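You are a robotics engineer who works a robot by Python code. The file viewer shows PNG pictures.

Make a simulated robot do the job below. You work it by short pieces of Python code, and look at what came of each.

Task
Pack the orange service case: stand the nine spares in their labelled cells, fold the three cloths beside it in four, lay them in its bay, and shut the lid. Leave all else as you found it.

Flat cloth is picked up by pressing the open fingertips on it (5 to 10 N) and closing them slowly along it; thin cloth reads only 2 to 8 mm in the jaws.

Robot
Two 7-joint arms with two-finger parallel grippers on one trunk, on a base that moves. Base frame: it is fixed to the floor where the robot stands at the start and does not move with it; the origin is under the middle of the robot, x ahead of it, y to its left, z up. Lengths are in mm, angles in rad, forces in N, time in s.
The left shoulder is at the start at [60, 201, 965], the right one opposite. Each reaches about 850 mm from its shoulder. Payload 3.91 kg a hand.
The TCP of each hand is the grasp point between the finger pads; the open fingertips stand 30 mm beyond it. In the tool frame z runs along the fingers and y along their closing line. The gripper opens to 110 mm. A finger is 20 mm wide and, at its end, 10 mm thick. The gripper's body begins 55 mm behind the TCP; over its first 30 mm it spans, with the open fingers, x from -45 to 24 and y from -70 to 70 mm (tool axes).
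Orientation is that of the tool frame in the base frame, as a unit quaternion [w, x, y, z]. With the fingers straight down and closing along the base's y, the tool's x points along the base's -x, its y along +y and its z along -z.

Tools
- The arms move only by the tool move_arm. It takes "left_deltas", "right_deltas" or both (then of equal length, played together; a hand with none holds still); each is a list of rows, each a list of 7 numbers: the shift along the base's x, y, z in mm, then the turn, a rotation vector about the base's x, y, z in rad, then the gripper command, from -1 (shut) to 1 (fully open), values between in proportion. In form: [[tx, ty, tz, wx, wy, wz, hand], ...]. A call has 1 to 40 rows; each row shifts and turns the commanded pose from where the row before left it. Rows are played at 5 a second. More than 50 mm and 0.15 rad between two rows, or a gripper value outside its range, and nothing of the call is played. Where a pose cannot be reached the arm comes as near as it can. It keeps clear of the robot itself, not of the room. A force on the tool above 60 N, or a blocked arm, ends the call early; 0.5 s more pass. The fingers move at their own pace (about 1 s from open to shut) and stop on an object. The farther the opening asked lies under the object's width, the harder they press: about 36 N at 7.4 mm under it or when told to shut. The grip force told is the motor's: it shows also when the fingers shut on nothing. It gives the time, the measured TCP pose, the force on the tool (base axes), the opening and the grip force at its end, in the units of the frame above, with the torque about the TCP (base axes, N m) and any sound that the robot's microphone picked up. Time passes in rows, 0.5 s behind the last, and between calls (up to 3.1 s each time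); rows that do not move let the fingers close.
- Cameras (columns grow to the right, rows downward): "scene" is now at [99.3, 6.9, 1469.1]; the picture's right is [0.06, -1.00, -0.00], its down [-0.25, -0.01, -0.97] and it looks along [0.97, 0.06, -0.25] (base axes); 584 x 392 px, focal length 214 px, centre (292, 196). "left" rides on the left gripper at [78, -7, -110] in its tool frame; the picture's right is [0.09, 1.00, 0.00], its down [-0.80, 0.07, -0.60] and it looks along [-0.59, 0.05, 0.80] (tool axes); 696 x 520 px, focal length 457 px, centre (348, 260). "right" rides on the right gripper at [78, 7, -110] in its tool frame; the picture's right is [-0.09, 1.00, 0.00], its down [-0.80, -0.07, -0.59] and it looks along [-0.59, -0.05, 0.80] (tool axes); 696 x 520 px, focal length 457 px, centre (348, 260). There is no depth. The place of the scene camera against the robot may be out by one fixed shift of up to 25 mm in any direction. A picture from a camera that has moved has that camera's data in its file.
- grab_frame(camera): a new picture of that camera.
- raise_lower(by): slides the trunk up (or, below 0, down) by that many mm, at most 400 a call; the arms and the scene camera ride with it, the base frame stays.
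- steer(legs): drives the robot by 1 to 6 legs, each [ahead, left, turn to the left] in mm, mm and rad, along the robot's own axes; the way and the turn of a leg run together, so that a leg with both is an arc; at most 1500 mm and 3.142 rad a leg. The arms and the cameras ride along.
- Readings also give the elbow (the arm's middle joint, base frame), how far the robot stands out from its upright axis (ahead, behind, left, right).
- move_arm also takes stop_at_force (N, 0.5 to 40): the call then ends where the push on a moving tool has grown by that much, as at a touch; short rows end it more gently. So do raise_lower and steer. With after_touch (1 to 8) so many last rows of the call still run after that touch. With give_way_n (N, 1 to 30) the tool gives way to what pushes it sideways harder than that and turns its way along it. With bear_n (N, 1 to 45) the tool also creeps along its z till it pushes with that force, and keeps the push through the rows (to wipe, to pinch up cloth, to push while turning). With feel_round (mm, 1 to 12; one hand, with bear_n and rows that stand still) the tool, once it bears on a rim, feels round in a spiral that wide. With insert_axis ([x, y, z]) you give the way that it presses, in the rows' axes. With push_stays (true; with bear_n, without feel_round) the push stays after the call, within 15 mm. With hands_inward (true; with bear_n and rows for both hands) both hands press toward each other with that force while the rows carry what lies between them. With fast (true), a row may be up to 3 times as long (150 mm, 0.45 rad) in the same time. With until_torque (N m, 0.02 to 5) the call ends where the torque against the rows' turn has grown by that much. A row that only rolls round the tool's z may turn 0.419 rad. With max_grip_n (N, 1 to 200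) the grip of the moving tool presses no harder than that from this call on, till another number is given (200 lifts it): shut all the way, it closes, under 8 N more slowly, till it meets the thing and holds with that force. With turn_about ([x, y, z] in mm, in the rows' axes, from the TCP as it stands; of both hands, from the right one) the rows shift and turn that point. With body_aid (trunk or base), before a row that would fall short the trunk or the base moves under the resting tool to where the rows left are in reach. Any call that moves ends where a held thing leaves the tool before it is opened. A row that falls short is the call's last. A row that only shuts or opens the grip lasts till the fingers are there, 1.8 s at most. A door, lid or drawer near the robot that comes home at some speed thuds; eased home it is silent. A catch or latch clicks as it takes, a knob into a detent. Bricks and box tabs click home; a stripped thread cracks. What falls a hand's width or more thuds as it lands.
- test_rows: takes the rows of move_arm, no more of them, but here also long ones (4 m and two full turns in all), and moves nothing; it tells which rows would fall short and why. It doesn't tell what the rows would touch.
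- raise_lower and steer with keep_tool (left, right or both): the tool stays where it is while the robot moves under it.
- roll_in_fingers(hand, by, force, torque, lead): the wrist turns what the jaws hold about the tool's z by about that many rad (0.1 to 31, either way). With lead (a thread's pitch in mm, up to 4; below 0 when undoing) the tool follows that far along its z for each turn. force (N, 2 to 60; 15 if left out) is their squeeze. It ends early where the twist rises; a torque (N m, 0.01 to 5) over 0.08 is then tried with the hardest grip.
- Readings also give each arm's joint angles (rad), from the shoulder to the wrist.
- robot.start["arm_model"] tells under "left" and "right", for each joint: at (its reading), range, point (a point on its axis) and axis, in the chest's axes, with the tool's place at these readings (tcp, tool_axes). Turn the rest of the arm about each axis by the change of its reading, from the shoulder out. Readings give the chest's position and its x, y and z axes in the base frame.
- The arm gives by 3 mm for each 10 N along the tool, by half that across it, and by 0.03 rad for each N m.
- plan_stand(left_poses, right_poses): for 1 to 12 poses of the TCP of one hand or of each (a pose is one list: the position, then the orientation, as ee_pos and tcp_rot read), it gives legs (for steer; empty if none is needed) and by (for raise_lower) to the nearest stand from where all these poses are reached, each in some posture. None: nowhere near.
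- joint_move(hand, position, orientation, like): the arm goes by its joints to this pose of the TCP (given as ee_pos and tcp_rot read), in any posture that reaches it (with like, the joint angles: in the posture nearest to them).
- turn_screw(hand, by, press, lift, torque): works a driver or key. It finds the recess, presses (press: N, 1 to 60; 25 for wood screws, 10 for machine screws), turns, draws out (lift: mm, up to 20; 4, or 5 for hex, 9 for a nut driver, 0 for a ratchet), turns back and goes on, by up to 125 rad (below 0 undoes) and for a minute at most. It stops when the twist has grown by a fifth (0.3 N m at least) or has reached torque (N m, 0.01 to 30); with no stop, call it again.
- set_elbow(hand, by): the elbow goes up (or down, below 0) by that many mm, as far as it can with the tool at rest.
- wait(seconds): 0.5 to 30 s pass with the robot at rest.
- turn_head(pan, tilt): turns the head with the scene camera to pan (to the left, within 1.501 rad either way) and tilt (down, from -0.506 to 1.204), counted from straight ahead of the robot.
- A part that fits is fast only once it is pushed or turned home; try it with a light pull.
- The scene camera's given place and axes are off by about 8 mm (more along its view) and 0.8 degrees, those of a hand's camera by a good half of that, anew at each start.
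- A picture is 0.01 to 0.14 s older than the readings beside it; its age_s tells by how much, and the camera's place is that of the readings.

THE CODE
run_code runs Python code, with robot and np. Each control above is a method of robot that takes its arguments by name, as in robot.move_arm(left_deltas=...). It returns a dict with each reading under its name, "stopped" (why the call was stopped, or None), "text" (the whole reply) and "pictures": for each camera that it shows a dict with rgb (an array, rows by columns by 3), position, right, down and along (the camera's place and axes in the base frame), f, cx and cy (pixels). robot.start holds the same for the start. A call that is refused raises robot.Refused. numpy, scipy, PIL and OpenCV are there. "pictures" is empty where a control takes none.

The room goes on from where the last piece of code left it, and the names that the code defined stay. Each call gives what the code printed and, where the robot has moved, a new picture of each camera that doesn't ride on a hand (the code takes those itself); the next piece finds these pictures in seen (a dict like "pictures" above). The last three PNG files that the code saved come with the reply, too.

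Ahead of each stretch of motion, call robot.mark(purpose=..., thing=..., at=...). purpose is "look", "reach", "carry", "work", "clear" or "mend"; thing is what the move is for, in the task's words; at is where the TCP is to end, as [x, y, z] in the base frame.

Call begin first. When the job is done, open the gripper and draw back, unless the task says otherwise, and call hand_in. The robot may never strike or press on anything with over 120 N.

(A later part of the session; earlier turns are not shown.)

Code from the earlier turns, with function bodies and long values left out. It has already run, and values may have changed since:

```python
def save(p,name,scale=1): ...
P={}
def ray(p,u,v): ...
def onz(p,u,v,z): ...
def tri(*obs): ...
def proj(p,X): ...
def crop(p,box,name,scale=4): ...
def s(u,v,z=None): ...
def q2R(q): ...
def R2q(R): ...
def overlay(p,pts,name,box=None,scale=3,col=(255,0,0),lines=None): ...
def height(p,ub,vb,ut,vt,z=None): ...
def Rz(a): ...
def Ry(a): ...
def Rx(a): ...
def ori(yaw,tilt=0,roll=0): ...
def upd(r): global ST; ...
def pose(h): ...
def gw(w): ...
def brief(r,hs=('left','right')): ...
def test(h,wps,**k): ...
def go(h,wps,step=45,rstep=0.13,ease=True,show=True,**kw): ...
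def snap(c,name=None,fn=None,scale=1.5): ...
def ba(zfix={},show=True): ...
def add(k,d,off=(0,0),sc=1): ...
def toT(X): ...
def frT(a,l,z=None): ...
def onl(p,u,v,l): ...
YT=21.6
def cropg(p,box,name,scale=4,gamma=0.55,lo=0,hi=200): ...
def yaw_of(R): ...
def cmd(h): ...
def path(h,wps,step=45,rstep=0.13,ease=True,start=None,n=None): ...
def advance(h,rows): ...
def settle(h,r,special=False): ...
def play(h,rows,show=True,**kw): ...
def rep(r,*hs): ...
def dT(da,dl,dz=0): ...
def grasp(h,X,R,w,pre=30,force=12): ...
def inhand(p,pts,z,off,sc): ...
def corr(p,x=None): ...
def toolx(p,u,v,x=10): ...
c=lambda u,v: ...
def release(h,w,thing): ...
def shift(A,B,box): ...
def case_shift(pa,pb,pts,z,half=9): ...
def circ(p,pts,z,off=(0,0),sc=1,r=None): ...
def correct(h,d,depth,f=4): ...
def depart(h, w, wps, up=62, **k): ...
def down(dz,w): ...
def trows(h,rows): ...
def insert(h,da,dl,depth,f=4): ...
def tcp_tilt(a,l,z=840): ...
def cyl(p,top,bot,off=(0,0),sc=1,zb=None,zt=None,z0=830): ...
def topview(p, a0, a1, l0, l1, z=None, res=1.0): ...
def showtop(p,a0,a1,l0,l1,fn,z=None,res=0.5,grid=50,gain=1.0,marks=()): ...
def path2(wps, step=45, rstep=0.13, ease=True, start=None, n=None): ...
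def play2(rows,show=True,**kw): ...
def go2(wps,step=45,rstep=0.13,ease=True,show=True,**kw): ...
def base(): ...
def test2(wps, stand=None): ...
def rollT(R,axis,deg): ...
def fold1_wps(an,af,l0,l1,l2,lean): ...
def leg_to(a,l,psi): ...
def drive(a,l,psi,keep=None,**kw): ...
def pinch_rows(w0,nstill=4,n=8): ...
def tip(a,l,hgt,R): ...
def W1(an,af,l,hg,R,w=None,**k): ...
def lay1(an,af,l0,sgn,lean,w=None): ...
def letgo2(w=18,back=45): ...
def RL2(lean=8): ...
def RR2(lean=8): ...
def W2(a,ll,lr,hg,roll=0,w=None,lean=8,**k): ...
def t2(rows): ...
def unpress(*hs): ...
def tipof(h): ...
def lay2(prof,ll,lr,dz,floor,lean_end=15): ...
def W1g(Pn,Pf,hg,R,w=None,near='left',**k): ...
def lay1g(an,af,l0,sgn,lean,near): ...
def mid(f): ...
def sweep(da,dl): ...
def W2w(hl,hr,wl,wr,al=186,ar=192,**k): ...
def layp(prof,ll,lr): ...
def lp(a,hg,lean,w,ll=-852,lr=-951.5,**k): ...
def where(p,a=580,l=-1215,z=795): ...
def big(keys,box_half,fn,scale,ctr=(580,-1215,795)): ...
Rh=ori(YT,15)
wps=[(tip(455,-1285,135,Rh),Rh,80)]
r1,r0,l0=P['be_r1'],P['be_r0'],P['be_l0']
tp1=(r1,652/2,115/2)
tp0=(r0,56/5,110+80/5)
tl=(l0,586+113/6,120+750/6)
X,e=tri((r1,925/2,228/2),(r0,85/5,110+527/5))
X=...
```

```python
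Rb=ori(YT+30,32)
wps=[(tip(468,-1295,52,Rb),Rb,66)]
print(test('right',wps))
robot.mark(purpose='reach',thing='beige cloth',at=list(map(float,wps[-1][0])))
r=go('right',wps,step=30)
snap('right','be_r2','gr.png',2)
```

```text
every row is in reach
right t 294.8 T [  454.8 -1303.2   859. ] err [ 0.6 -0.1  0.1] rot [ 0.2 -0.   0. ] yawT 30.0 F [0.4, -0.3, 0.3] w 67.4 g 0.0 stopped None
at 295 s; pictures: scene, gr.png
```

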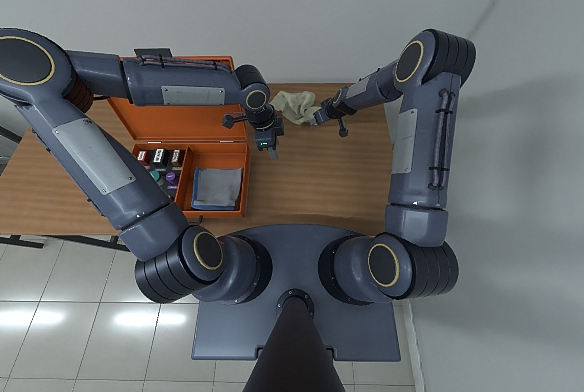

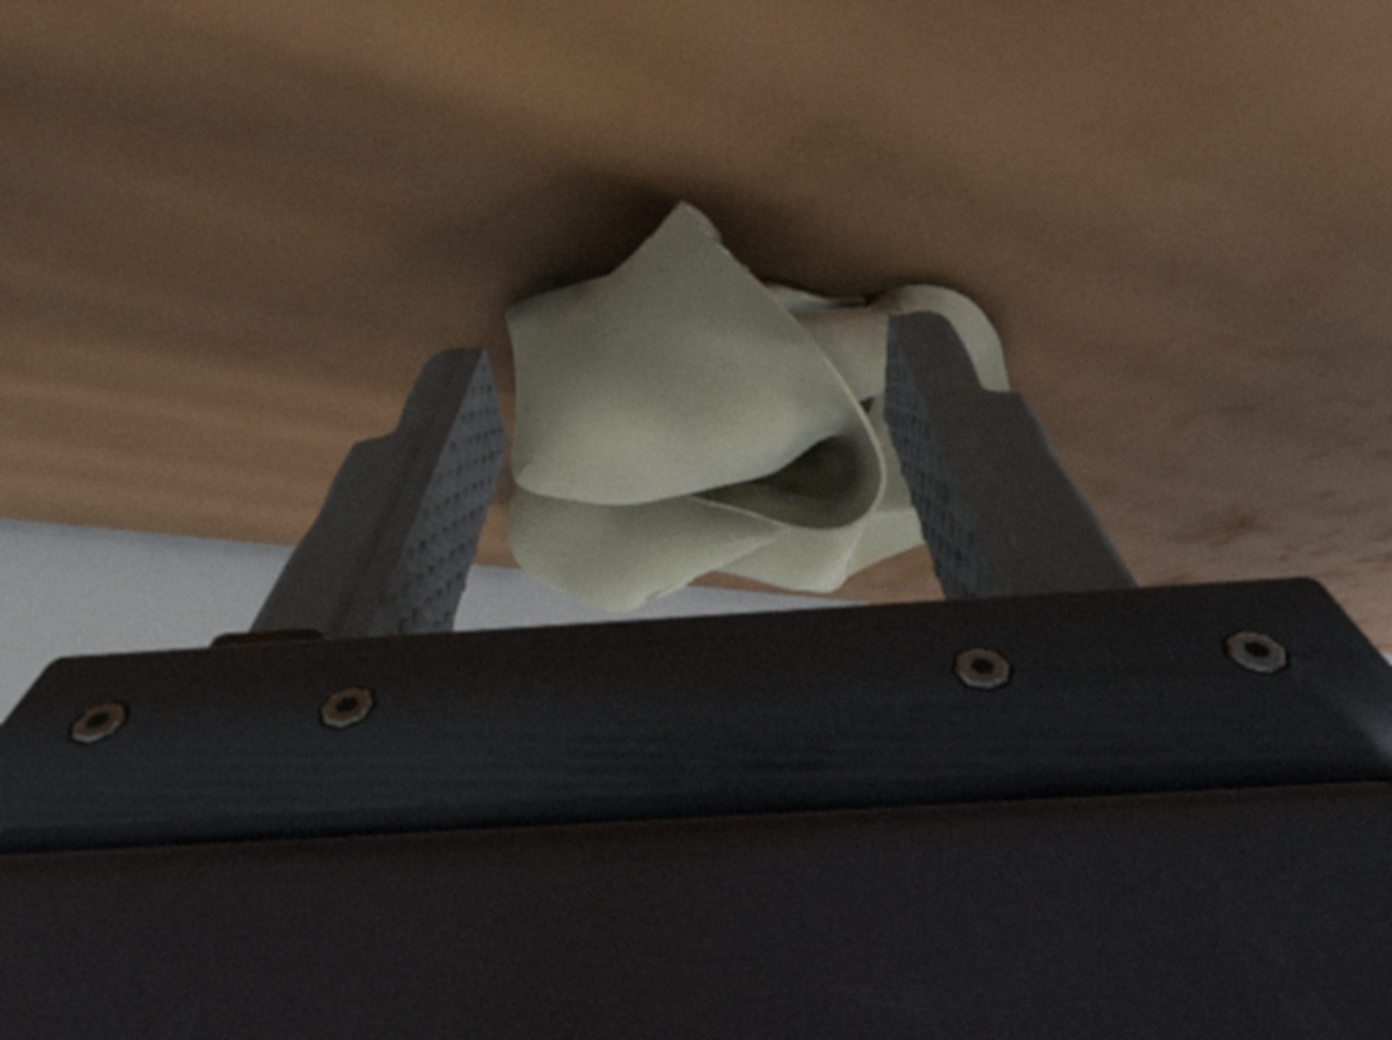

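```python
r2=P['be_r2']
cropg(r2,(240,80,470,250),'c1.png',6,0.7,0,170)
X,e=tri((r1,652/2,115/2),(r2,683/2,203/2)); print('tip',toT(X),e)
X,e=tri((r1,632/2,383/2),(r2,517/2,481/2)); print('far right top',toT(X),e)
X,e=tri((r1,614/2,270/2),(r2,507/2,313/2)); print('right low',toT(X),e)
X,e=tri((l0,586+265/6,120+603/6),(r2,721/2,240/2)); print('under corner',toT(X),e)
X,e=tri((l0,586+113/6,120+750/6),(r2,683/2,203/2)); print('tip l',toT(X),e)
X,e=tri((l0,586+350/6,120+550/6),(r2,770/2,284/2)); print('b',toT(X),e)
```

```text
tip [  469.  -1294.8   789.8] [0.5, 0.5]
far right top [  536.  -1308.5   822.5] [0.0, 0.0]
right low [  522.1 -1314.1   785.4] [1.6, 1.6]
under corner [  486.9 -1276.7   779.2] [0.8, 0.8]
tip l [  467.1 -1296.2   792.2] [0.0, 0.0]
b [  490.2 -1262.5   784.3] [1.3, 1.3]
at 295 s; pictures: c1.png
```

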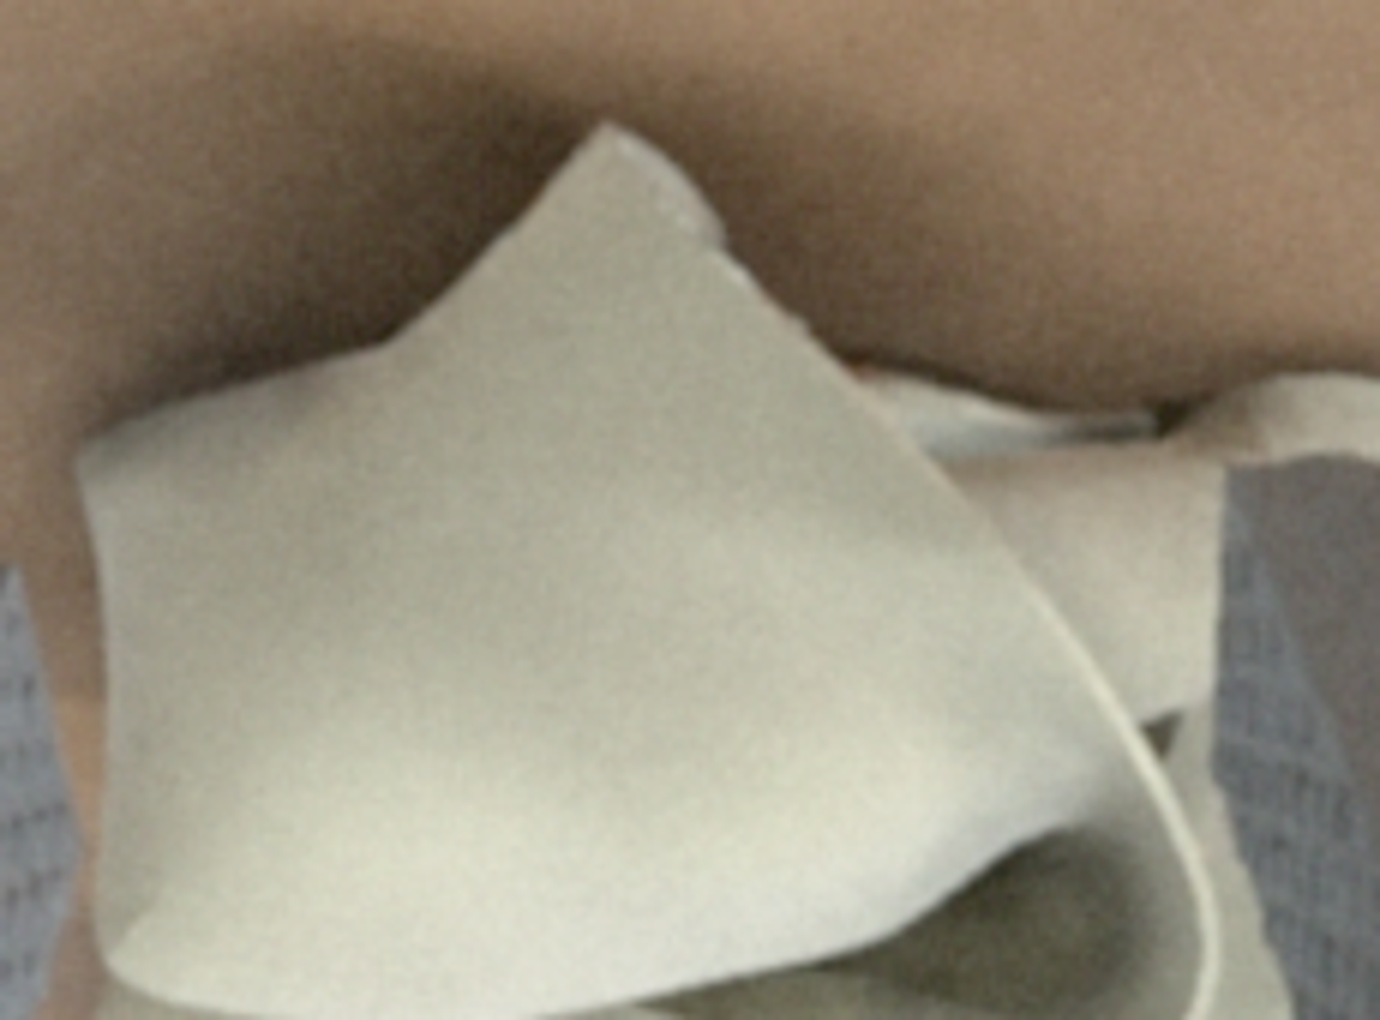

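```python
wps=[(tip(486,-1286,5,Rb),Rb,64)]
robot.mark(purpose='reach',thing='beige cloth',at=list(map(float,wps[-1][0])))
rows=path('right',wps,step=18)
r=play('right',rows+pinch_rows(64,1,6))
snap('right','be_r3','gr.png',2); snap('left','be_l3'); cropg(P['be_l3'],(500,100,696,340),'c1.png',4,0.8,0,220)
```

```text
right t 308.4 T [  472.7 -1294.6   811.4] err [ 0.7 -0.5 -0.5] rot [ 0.  0. -0.] yawT 30.0 F [0.4, -0.3, 0.3] w 2.1 g 15.2 stopped None
at 308 s; pictures: scene, gr.png, c1.png
```

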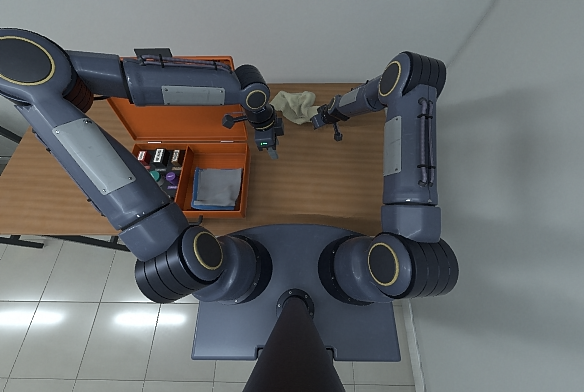

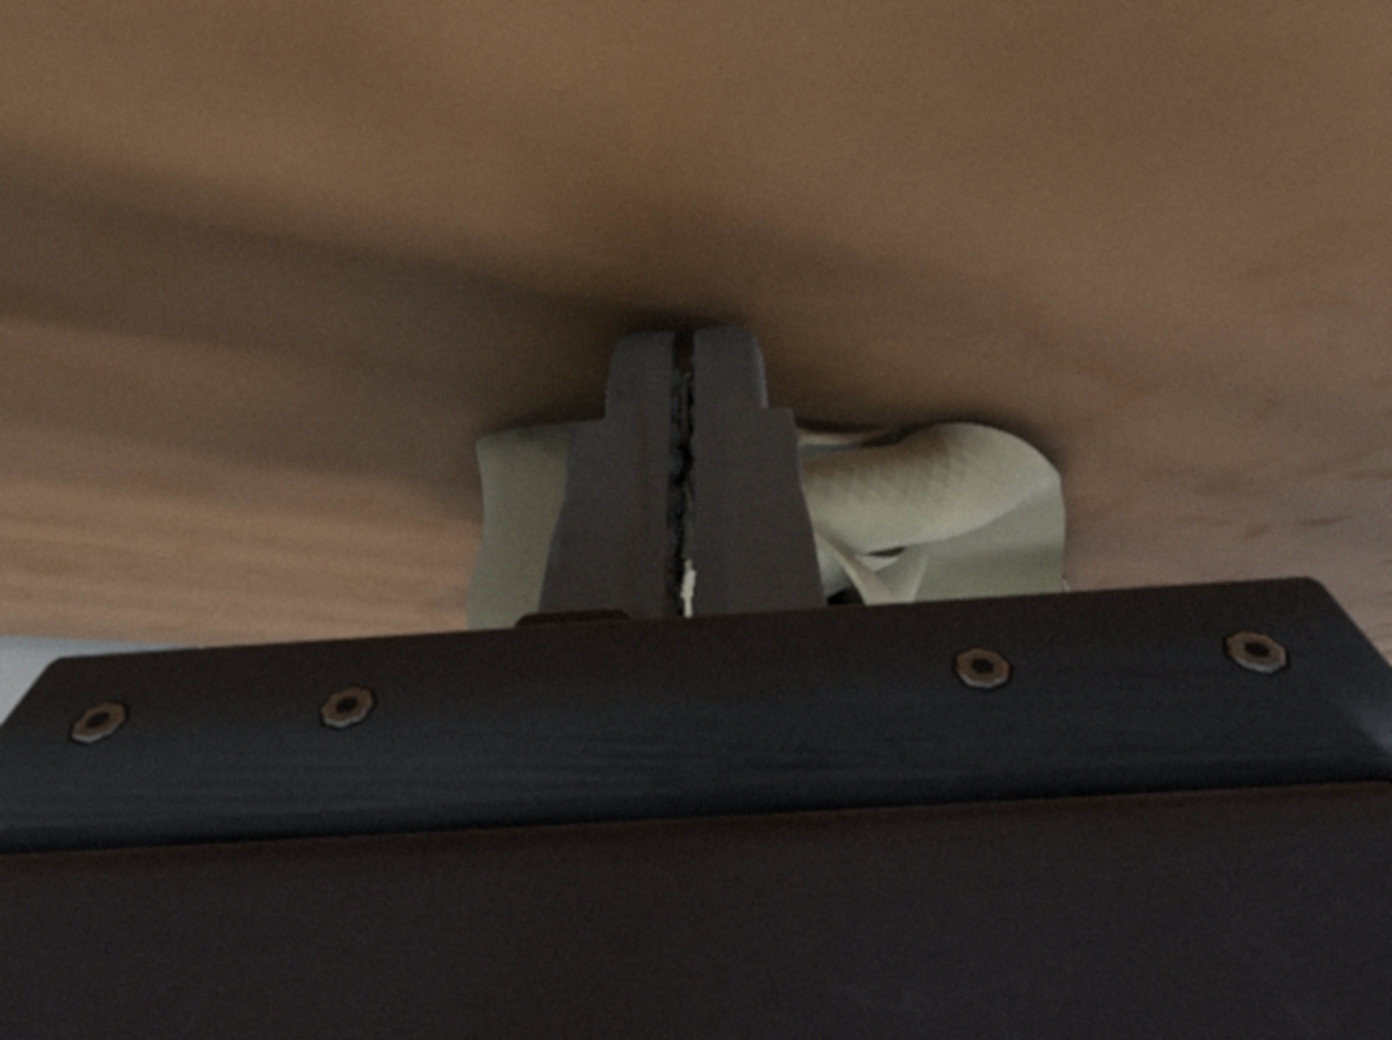

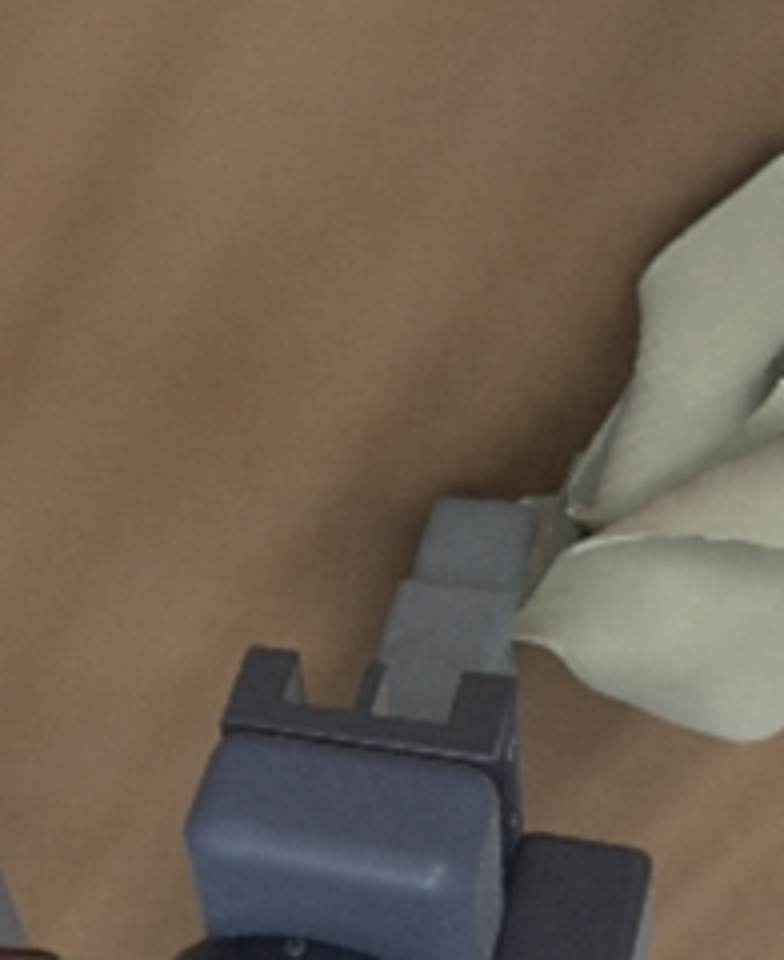

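```python
Rb2=ori(YT+30,20)
wps=[(tip(455,-1302,45,Rb),Rb,None),(tip(170,-1425,70,Rb2),Rb2,None)]
print(test('right',wps))
robot.mark(purpose='work',thing='beige cloth',at=list(map(float,wps[-1][0])))
r=go('right',wps,step=30)
snap('scene','s25'); cropg(P['s25'],(230,70,410,220),'c2.png',7,1.0,20,220); snap('right','be_r4','gr.png',1.3); snap('left','be_l4','gl.png',2)
```

```text
every row is in reach
right t 311.5 T [  161.5 -1431.2   880.1] err [ 0.7 -0.9  0.4] rot [-0.2  0.1  0. ] yawT 30.0 F [0.4, -0.3, 0.1] w 2.1 g 15.7 stopped None
at 312 s; pictures: scene, c2.png, gr.png, gl.png
```

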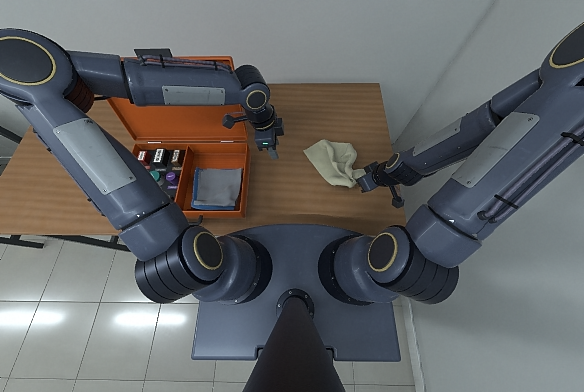

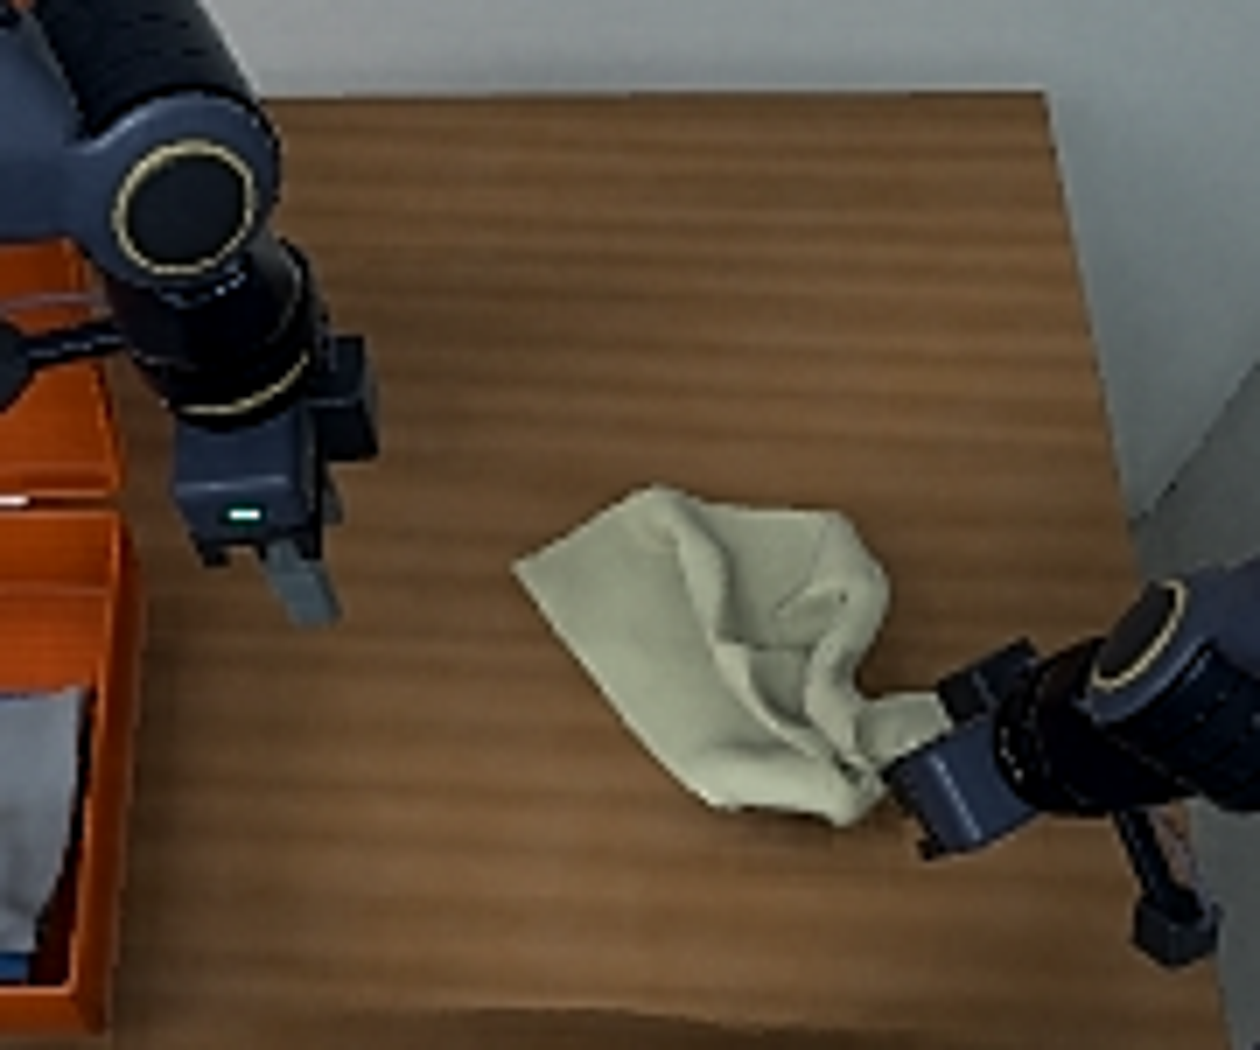

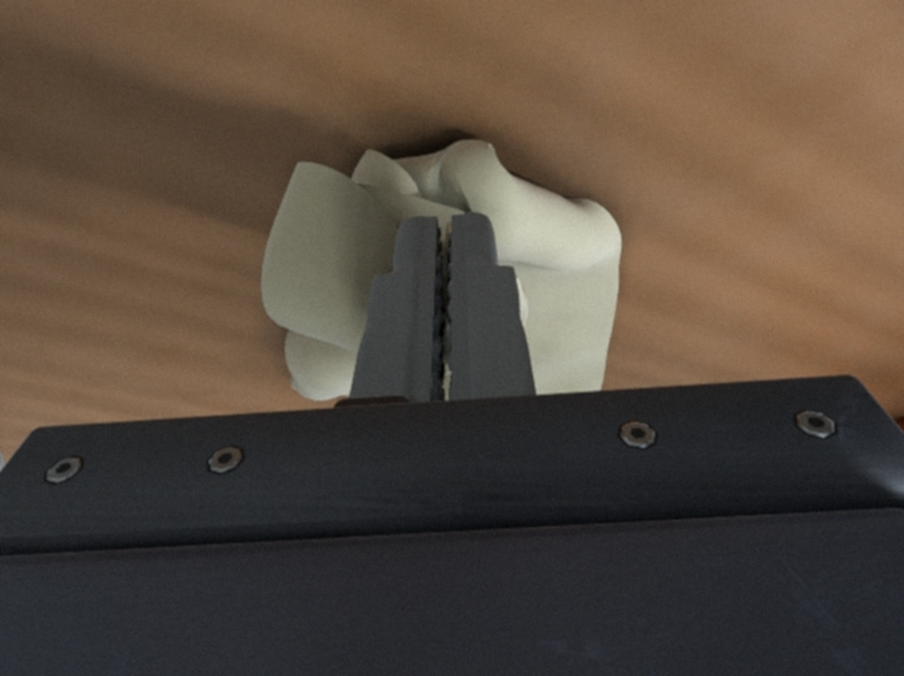

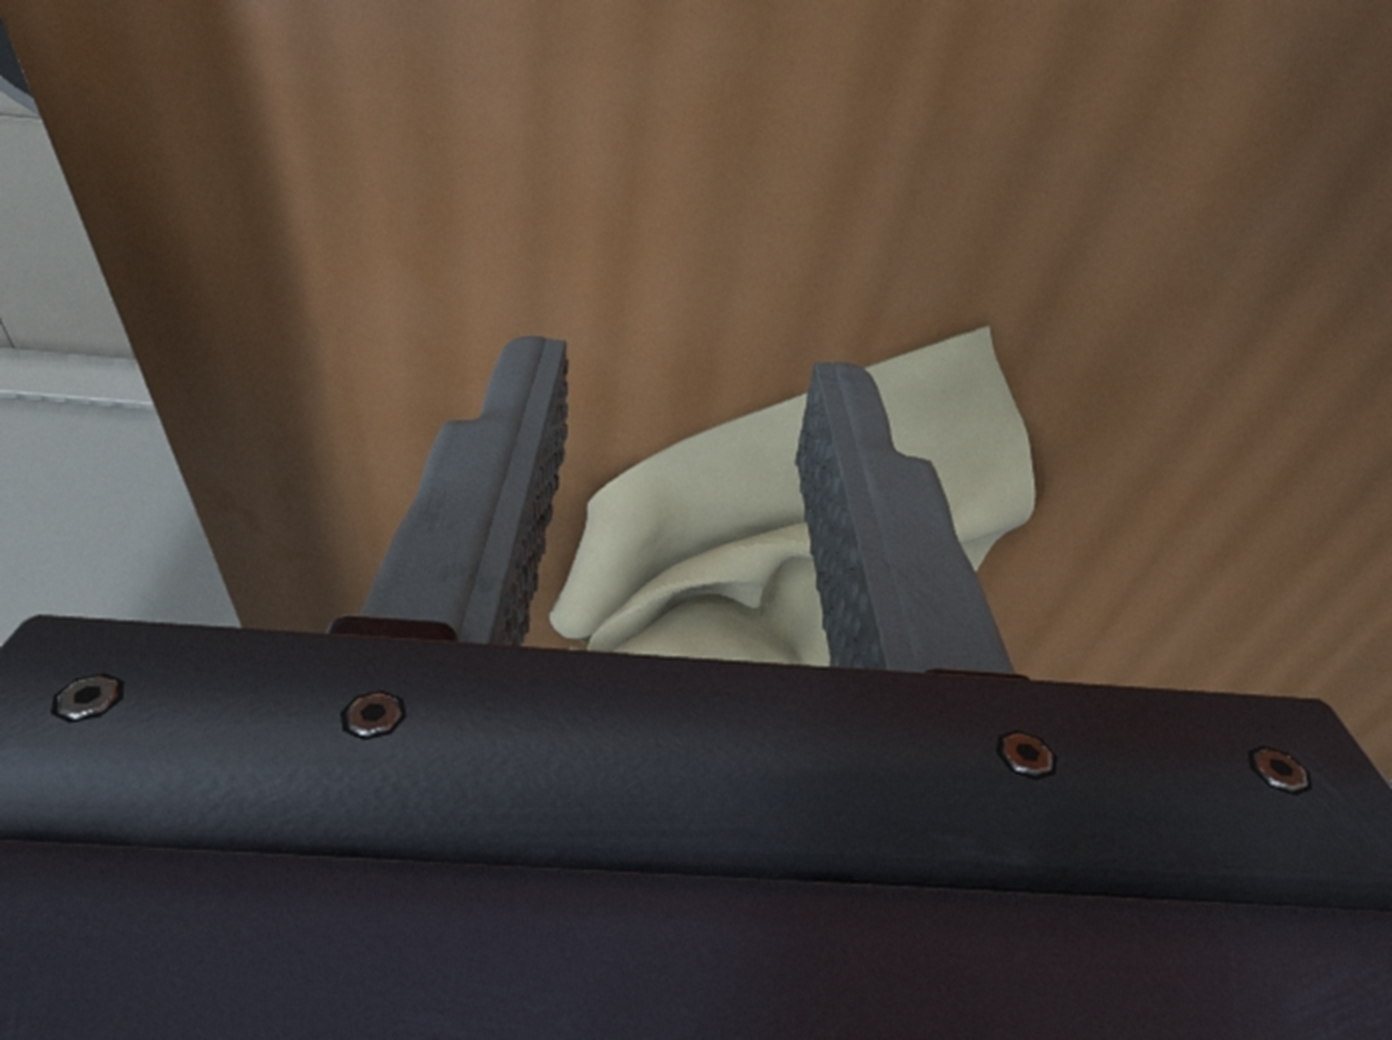

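```python
l4=P['be_l4']
A=toT(onz(l4,990/2,326/2,780)); h1=toT(onz(l4,868/2,367/2,780)); h1b=toT(onz(l4,700/2,433/2,780)); h2=toT(onz(l4,1003/2,375/2,780))
print(A,h1,h1b,h2, toT(onz(P['s25'],230+513/7,70+568/7,780)))
X,e=tri((l4,990/2,326/2),(P['s25'],230+513/7,70+568/7)); print(toT(X),e)
d1=(h1-A)[:2];d1/=np.linalg.norm(d1); d2=(h2-A)[:2];d2/=np.linalg.norm(d2); bis=(d1+d2)/np.linalg.norm(d1+d2)
print(np.degrees(np.arctan2(d1[1],d1[0])),np.degrees(np.arctan2(d2[1],d2[0])),np.degrees(np.arctan2(bis[1],bis[0])))
showtop(P['s25'],100,480,-1560,-1160,'c1.png',z=790,res=0.45)
cropg(P['be_r4'],(180,90,500,320),'c2.png',4,0.9,10,220)
```

```text
[  346.4 -1230.1   780. ] [  302.  -1254.6   780. ] [  235.1 -1297.1   780. ] [  359.4 -1252.9   780. ] [  350.1 -1242.9   780. ]
[  356.9 -1242.6   763.2] [3.6, 3.6]
-151.11000695781865 -60.30927348798338 -105.70964022290103
at 312 s; pictures: c1.png, c2.png
```

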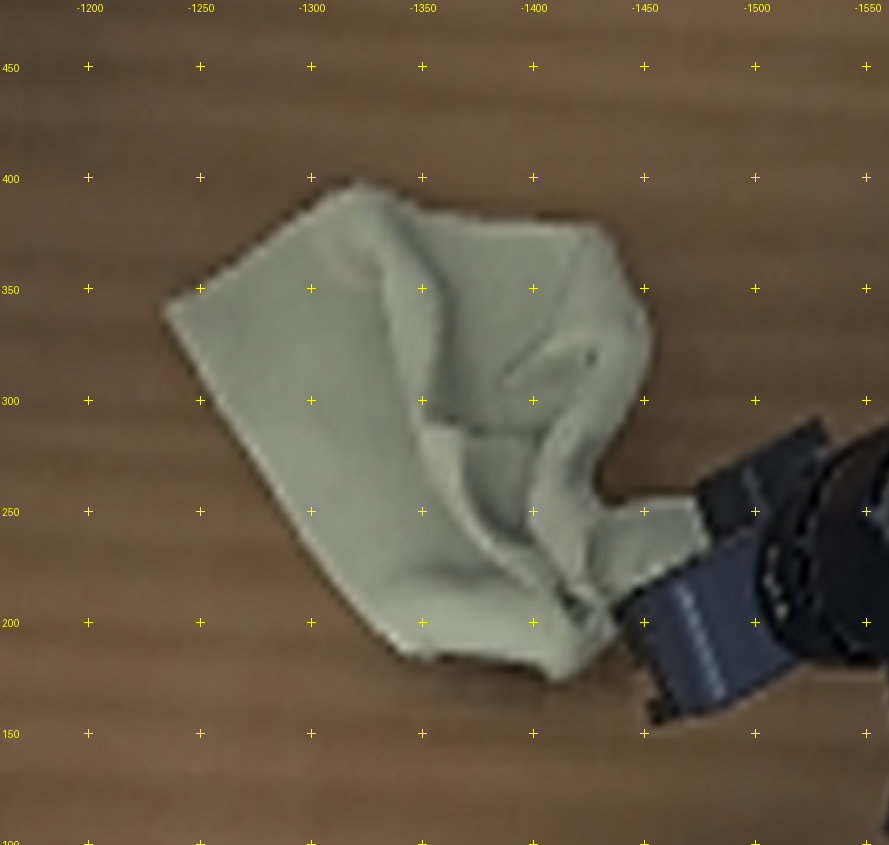

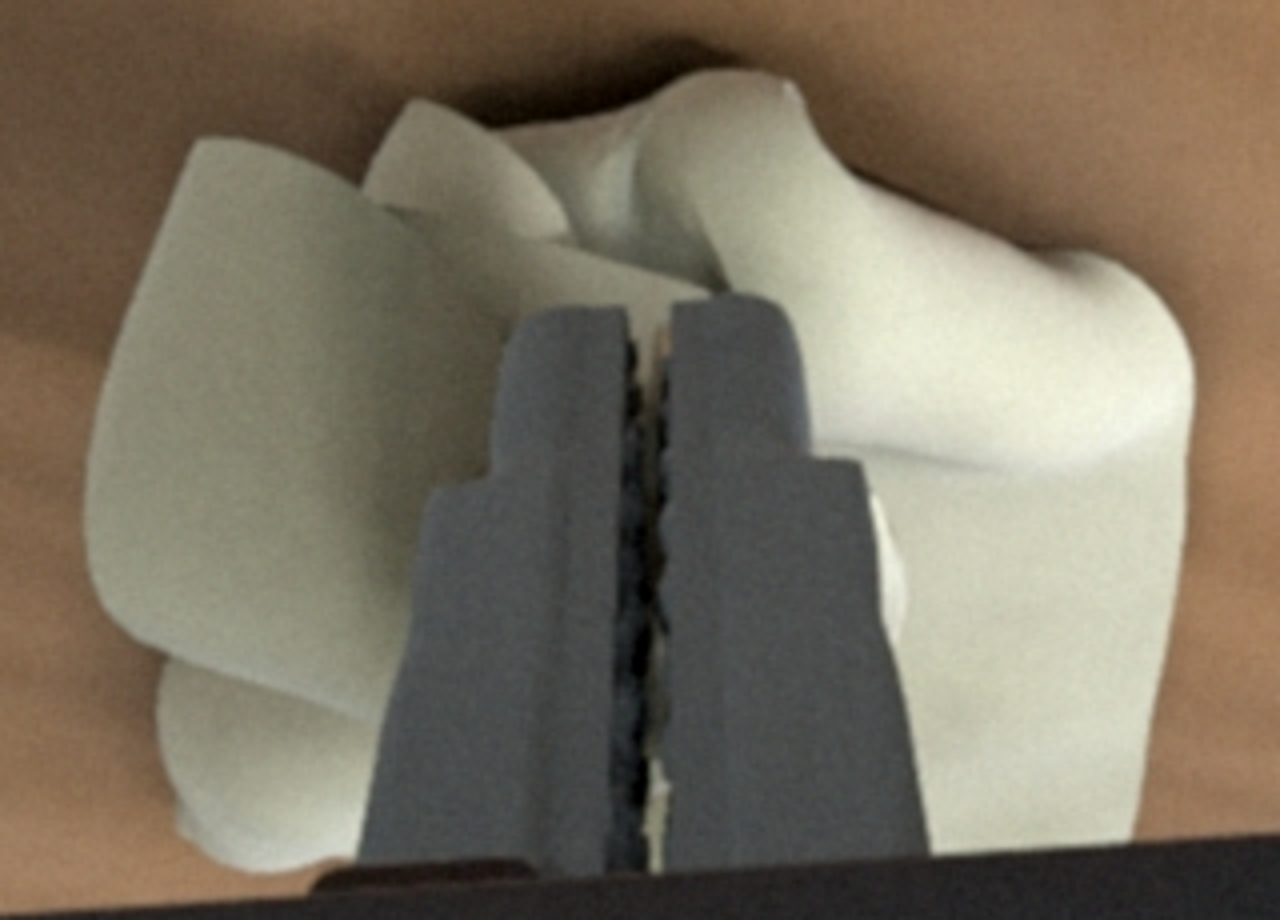

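```python
Ra=ori(YT-105,6)
pa=np.array([346.5,-1232])+33*bis
wps=[(tip(pa[0]-8,pa[1]+8,45,Ra),Ra,40),(tip(pa[0],pa[1],18,Ra),Ra,40),(tip(pa[0],pa[1],3,Ra),Ra,40)]
print(pa,test('left',wps))
robot.mark(purpose='reach',thing='beige cloth',at=list(map(float,wps[-1][0])))
r=go('left',wps,step=35)
snap('left','be_l5','gl.png',1.5)
```

```text
[  337.56484019 -1263.76732471] every row is in reach
left t 314.2 T [  338.7 -1262.3   814.4] err [ 0.9 -1.4  0.1] rot [ 0.3 -0.1 -0.2] yawT -105.2 F [0.0, -0.3, -0.2] w 40.3 g 0.0 stopped None
at 314 s; pictures: scene, gl.png
```

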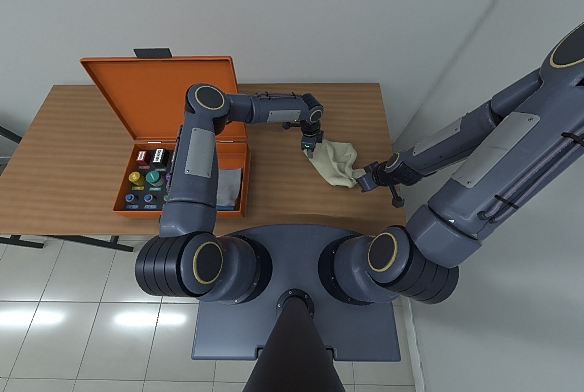

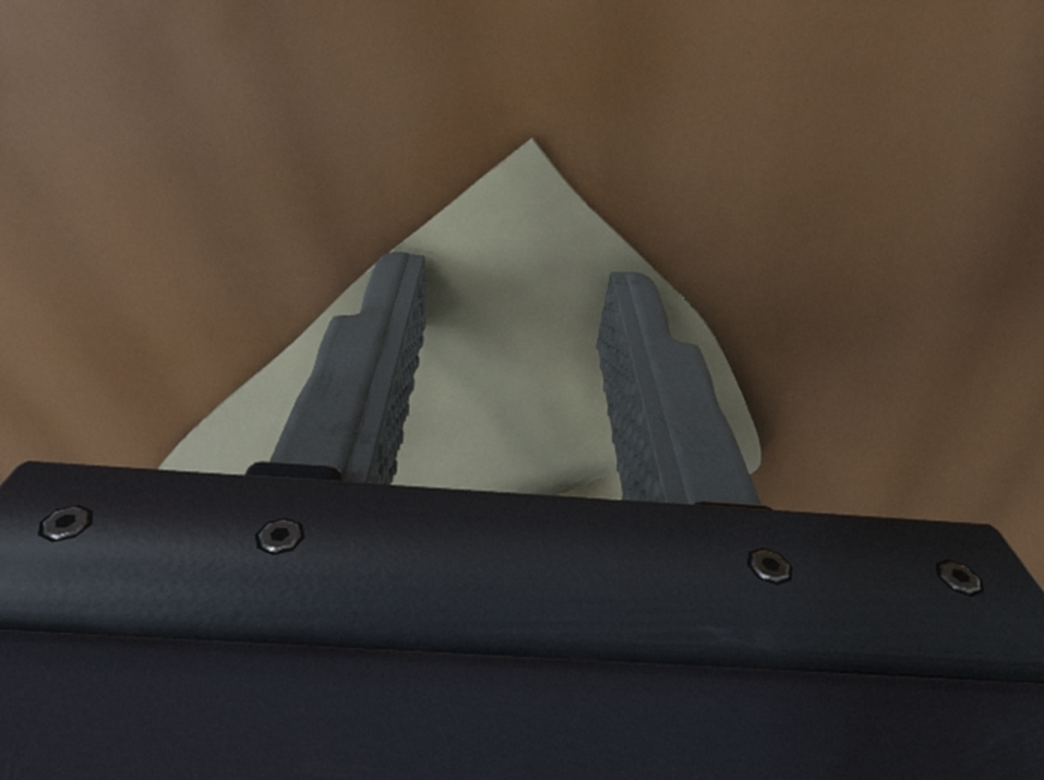

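```python
robot.mark(purpose='reach',thing='beige cloth',at=list(map(float,pose('left')[0])))
r=play('left',pinch_rows(40,3,6),bear_n=7); unpress('left')
def HB(a,hg,ll,lr,yl=-45,yr=45,t=20,ar=None,**k):
    A_,B_=ori(YT+yl,t),ori(YT+yr,t)
    return dict(left=(tip(a,ll,hg,A_),A_),right=(tip(a if ar is None else ar,lr,hg,B_),B_),**k)
wp=[HB(335,70,-1255,-1425,-100,30,12,ar=178),HB(335,220,-1215,-1435,-72,38,18,ar=255),HB(330,365,-1185,-1450,-45,45,22)]
rows=path2(wp,35); print(t2(rows),len(rows['left']))
snap('left','be_l6','gl.png',1.3)
```

```text
left t 318.0 T [  339.3 -1261.8   811.7] err [0. 0. 0.] rot [0. 0. 0.] yawT -104.9 F [-0.6, -0.5, 6.7] w 1.9 g 35.9 stopped None
every row is in reach 13
at 318 s; pictures: scene, gl.png
```

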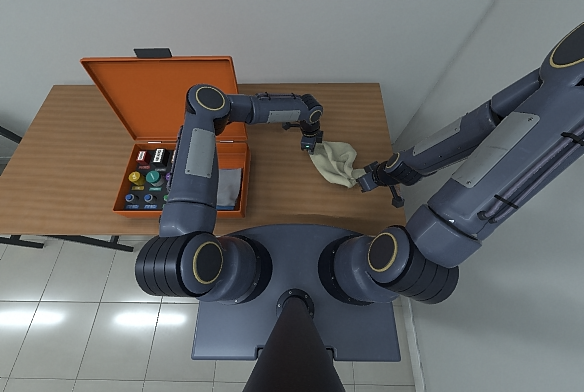

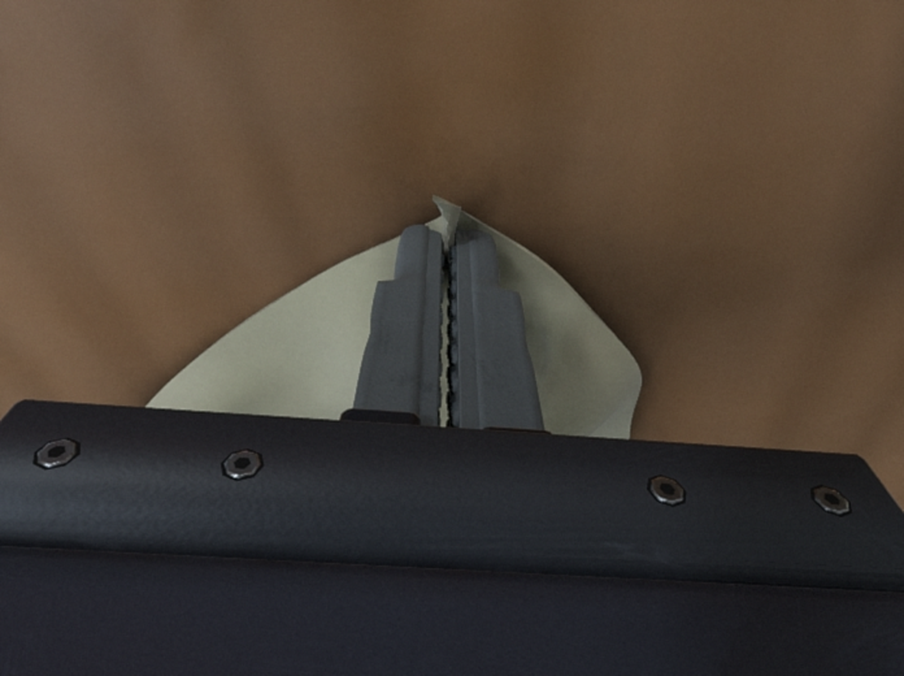

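```python
robot.mark(purpose='work',thing='beige cloth',at=list(map(float,wp[-1]['left'][0])))
r=play2(rows)
snap('scene','s26'); cropg(P['s26'],(220,10,420,180),'c2.png',6,1.0,20,220); snap('right','be_r7','gr.png',1.3); snap('left','be_l7','gl.png',1.3)
```

```text
left t 321.7 T [  321.6 -1177.4  1173.6] err [-0.3 -0.5 -0.7] rot [-0.  -0.1 -0.2] yawT -45.2 F [0.3, -0.5, -0.5] w 1.9 g 35.8 stopped None
right t 321.7 T [  322.8 -1459.7  1174.1] err [ 1.4 -1.4 -0.2] rot [-0.1  0.1  0.1] yawT 45.1 F [0.4, -0.1, -0.1] w 2.1 g 15.3 stopped None
at 322 s; pictures: scene, c2.png, gr.png, gl.png
```

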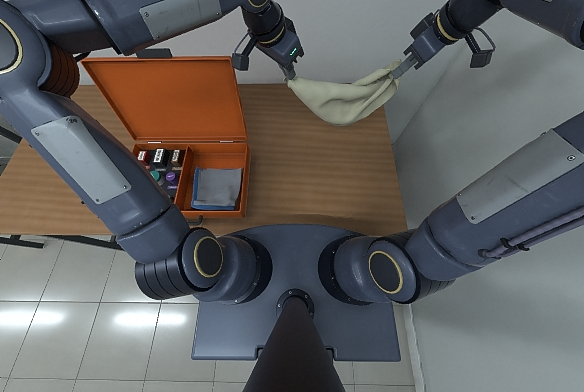

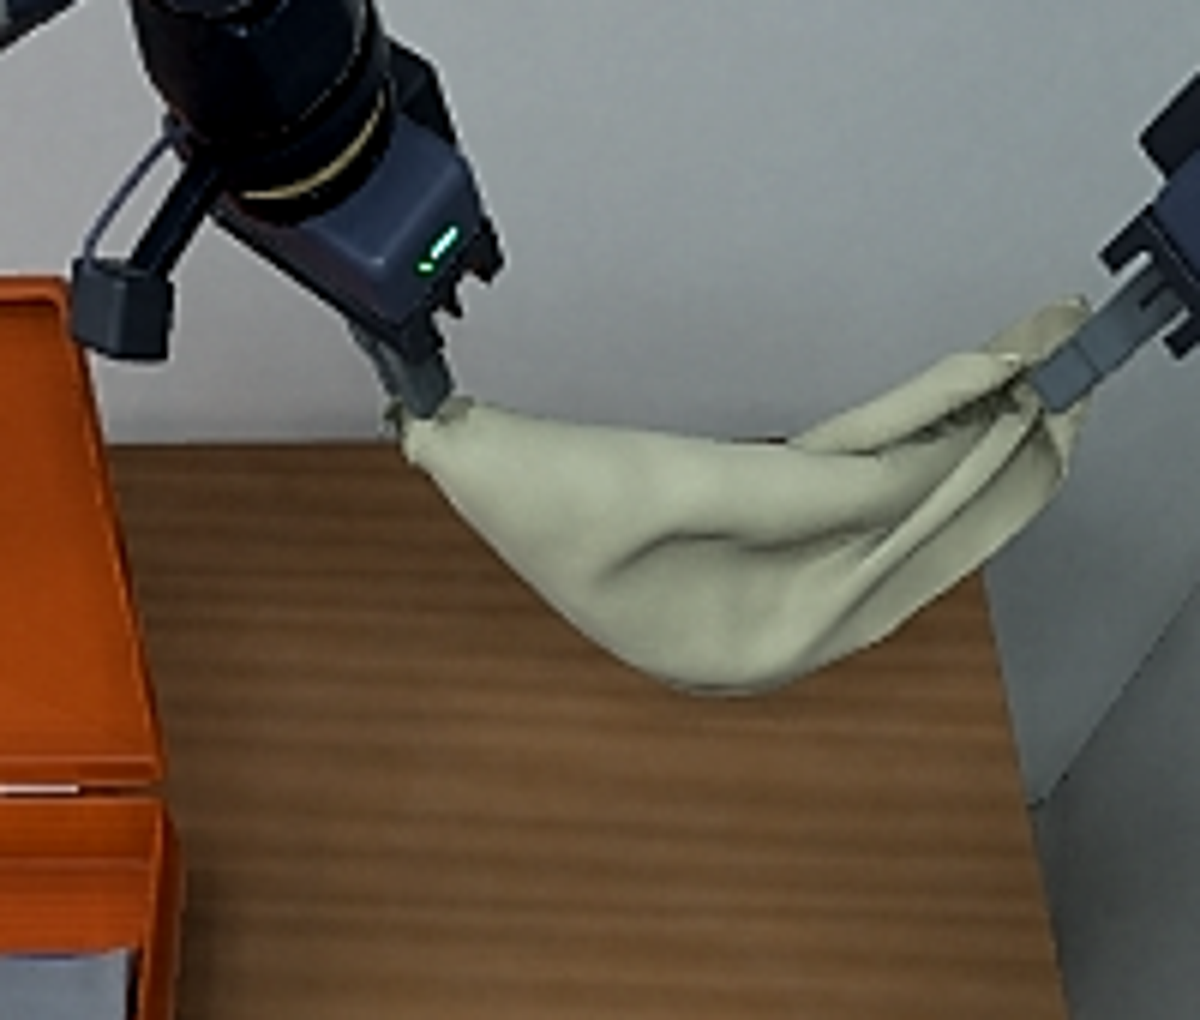

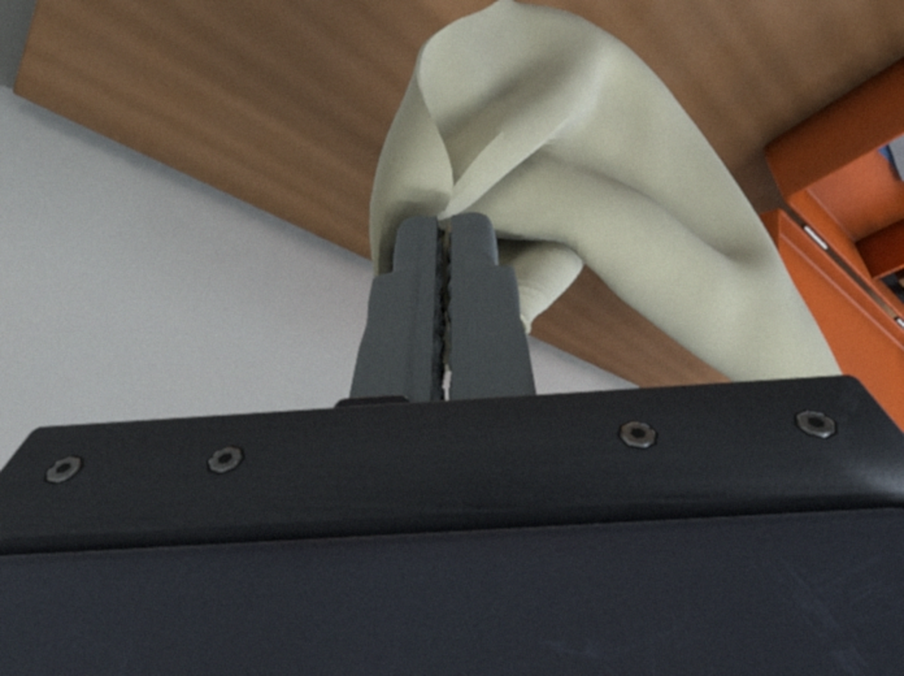

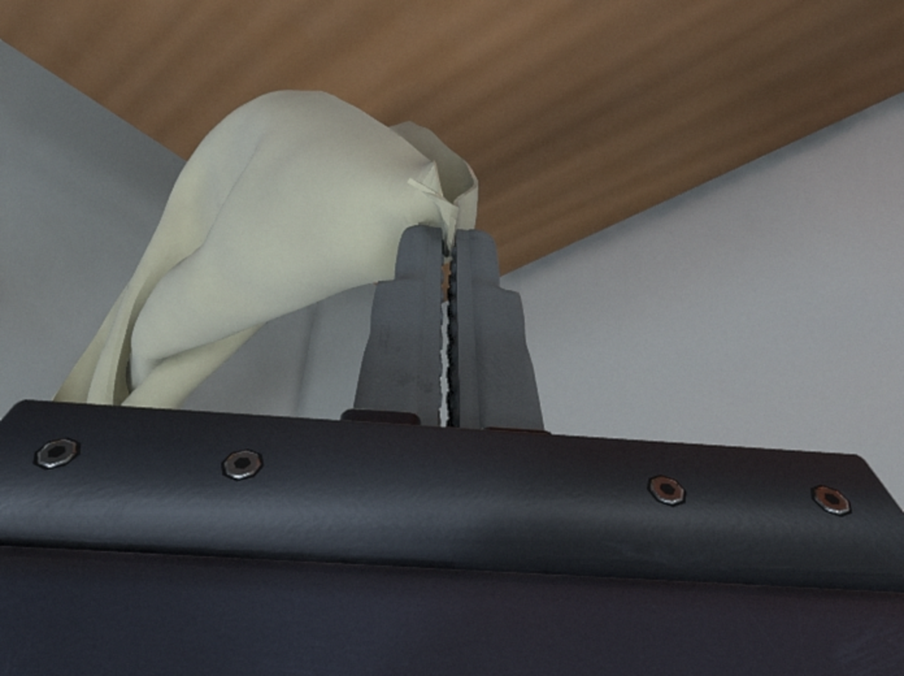

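```python
cropg(P['be_r7'],(260,0,660,310),'c1.png',3.4,1.3,60,230)
cropg(P['be_l7'],(30,50,400,320),'c2.png',3.6,1.3,60,230)
ims=[snap('scene')['rgb'].astype(float) for i in range(6)]
q=dict(P['s26']); q['rgb']=np.mean(ims,0).astype(np.uint8); P['s26m']=q
cropg(q,(280,45,410,135),'c3.png',11,1.2,50,220)
```

```text
at 324 s; pictures: c1.png, c2.png, c3.png
```

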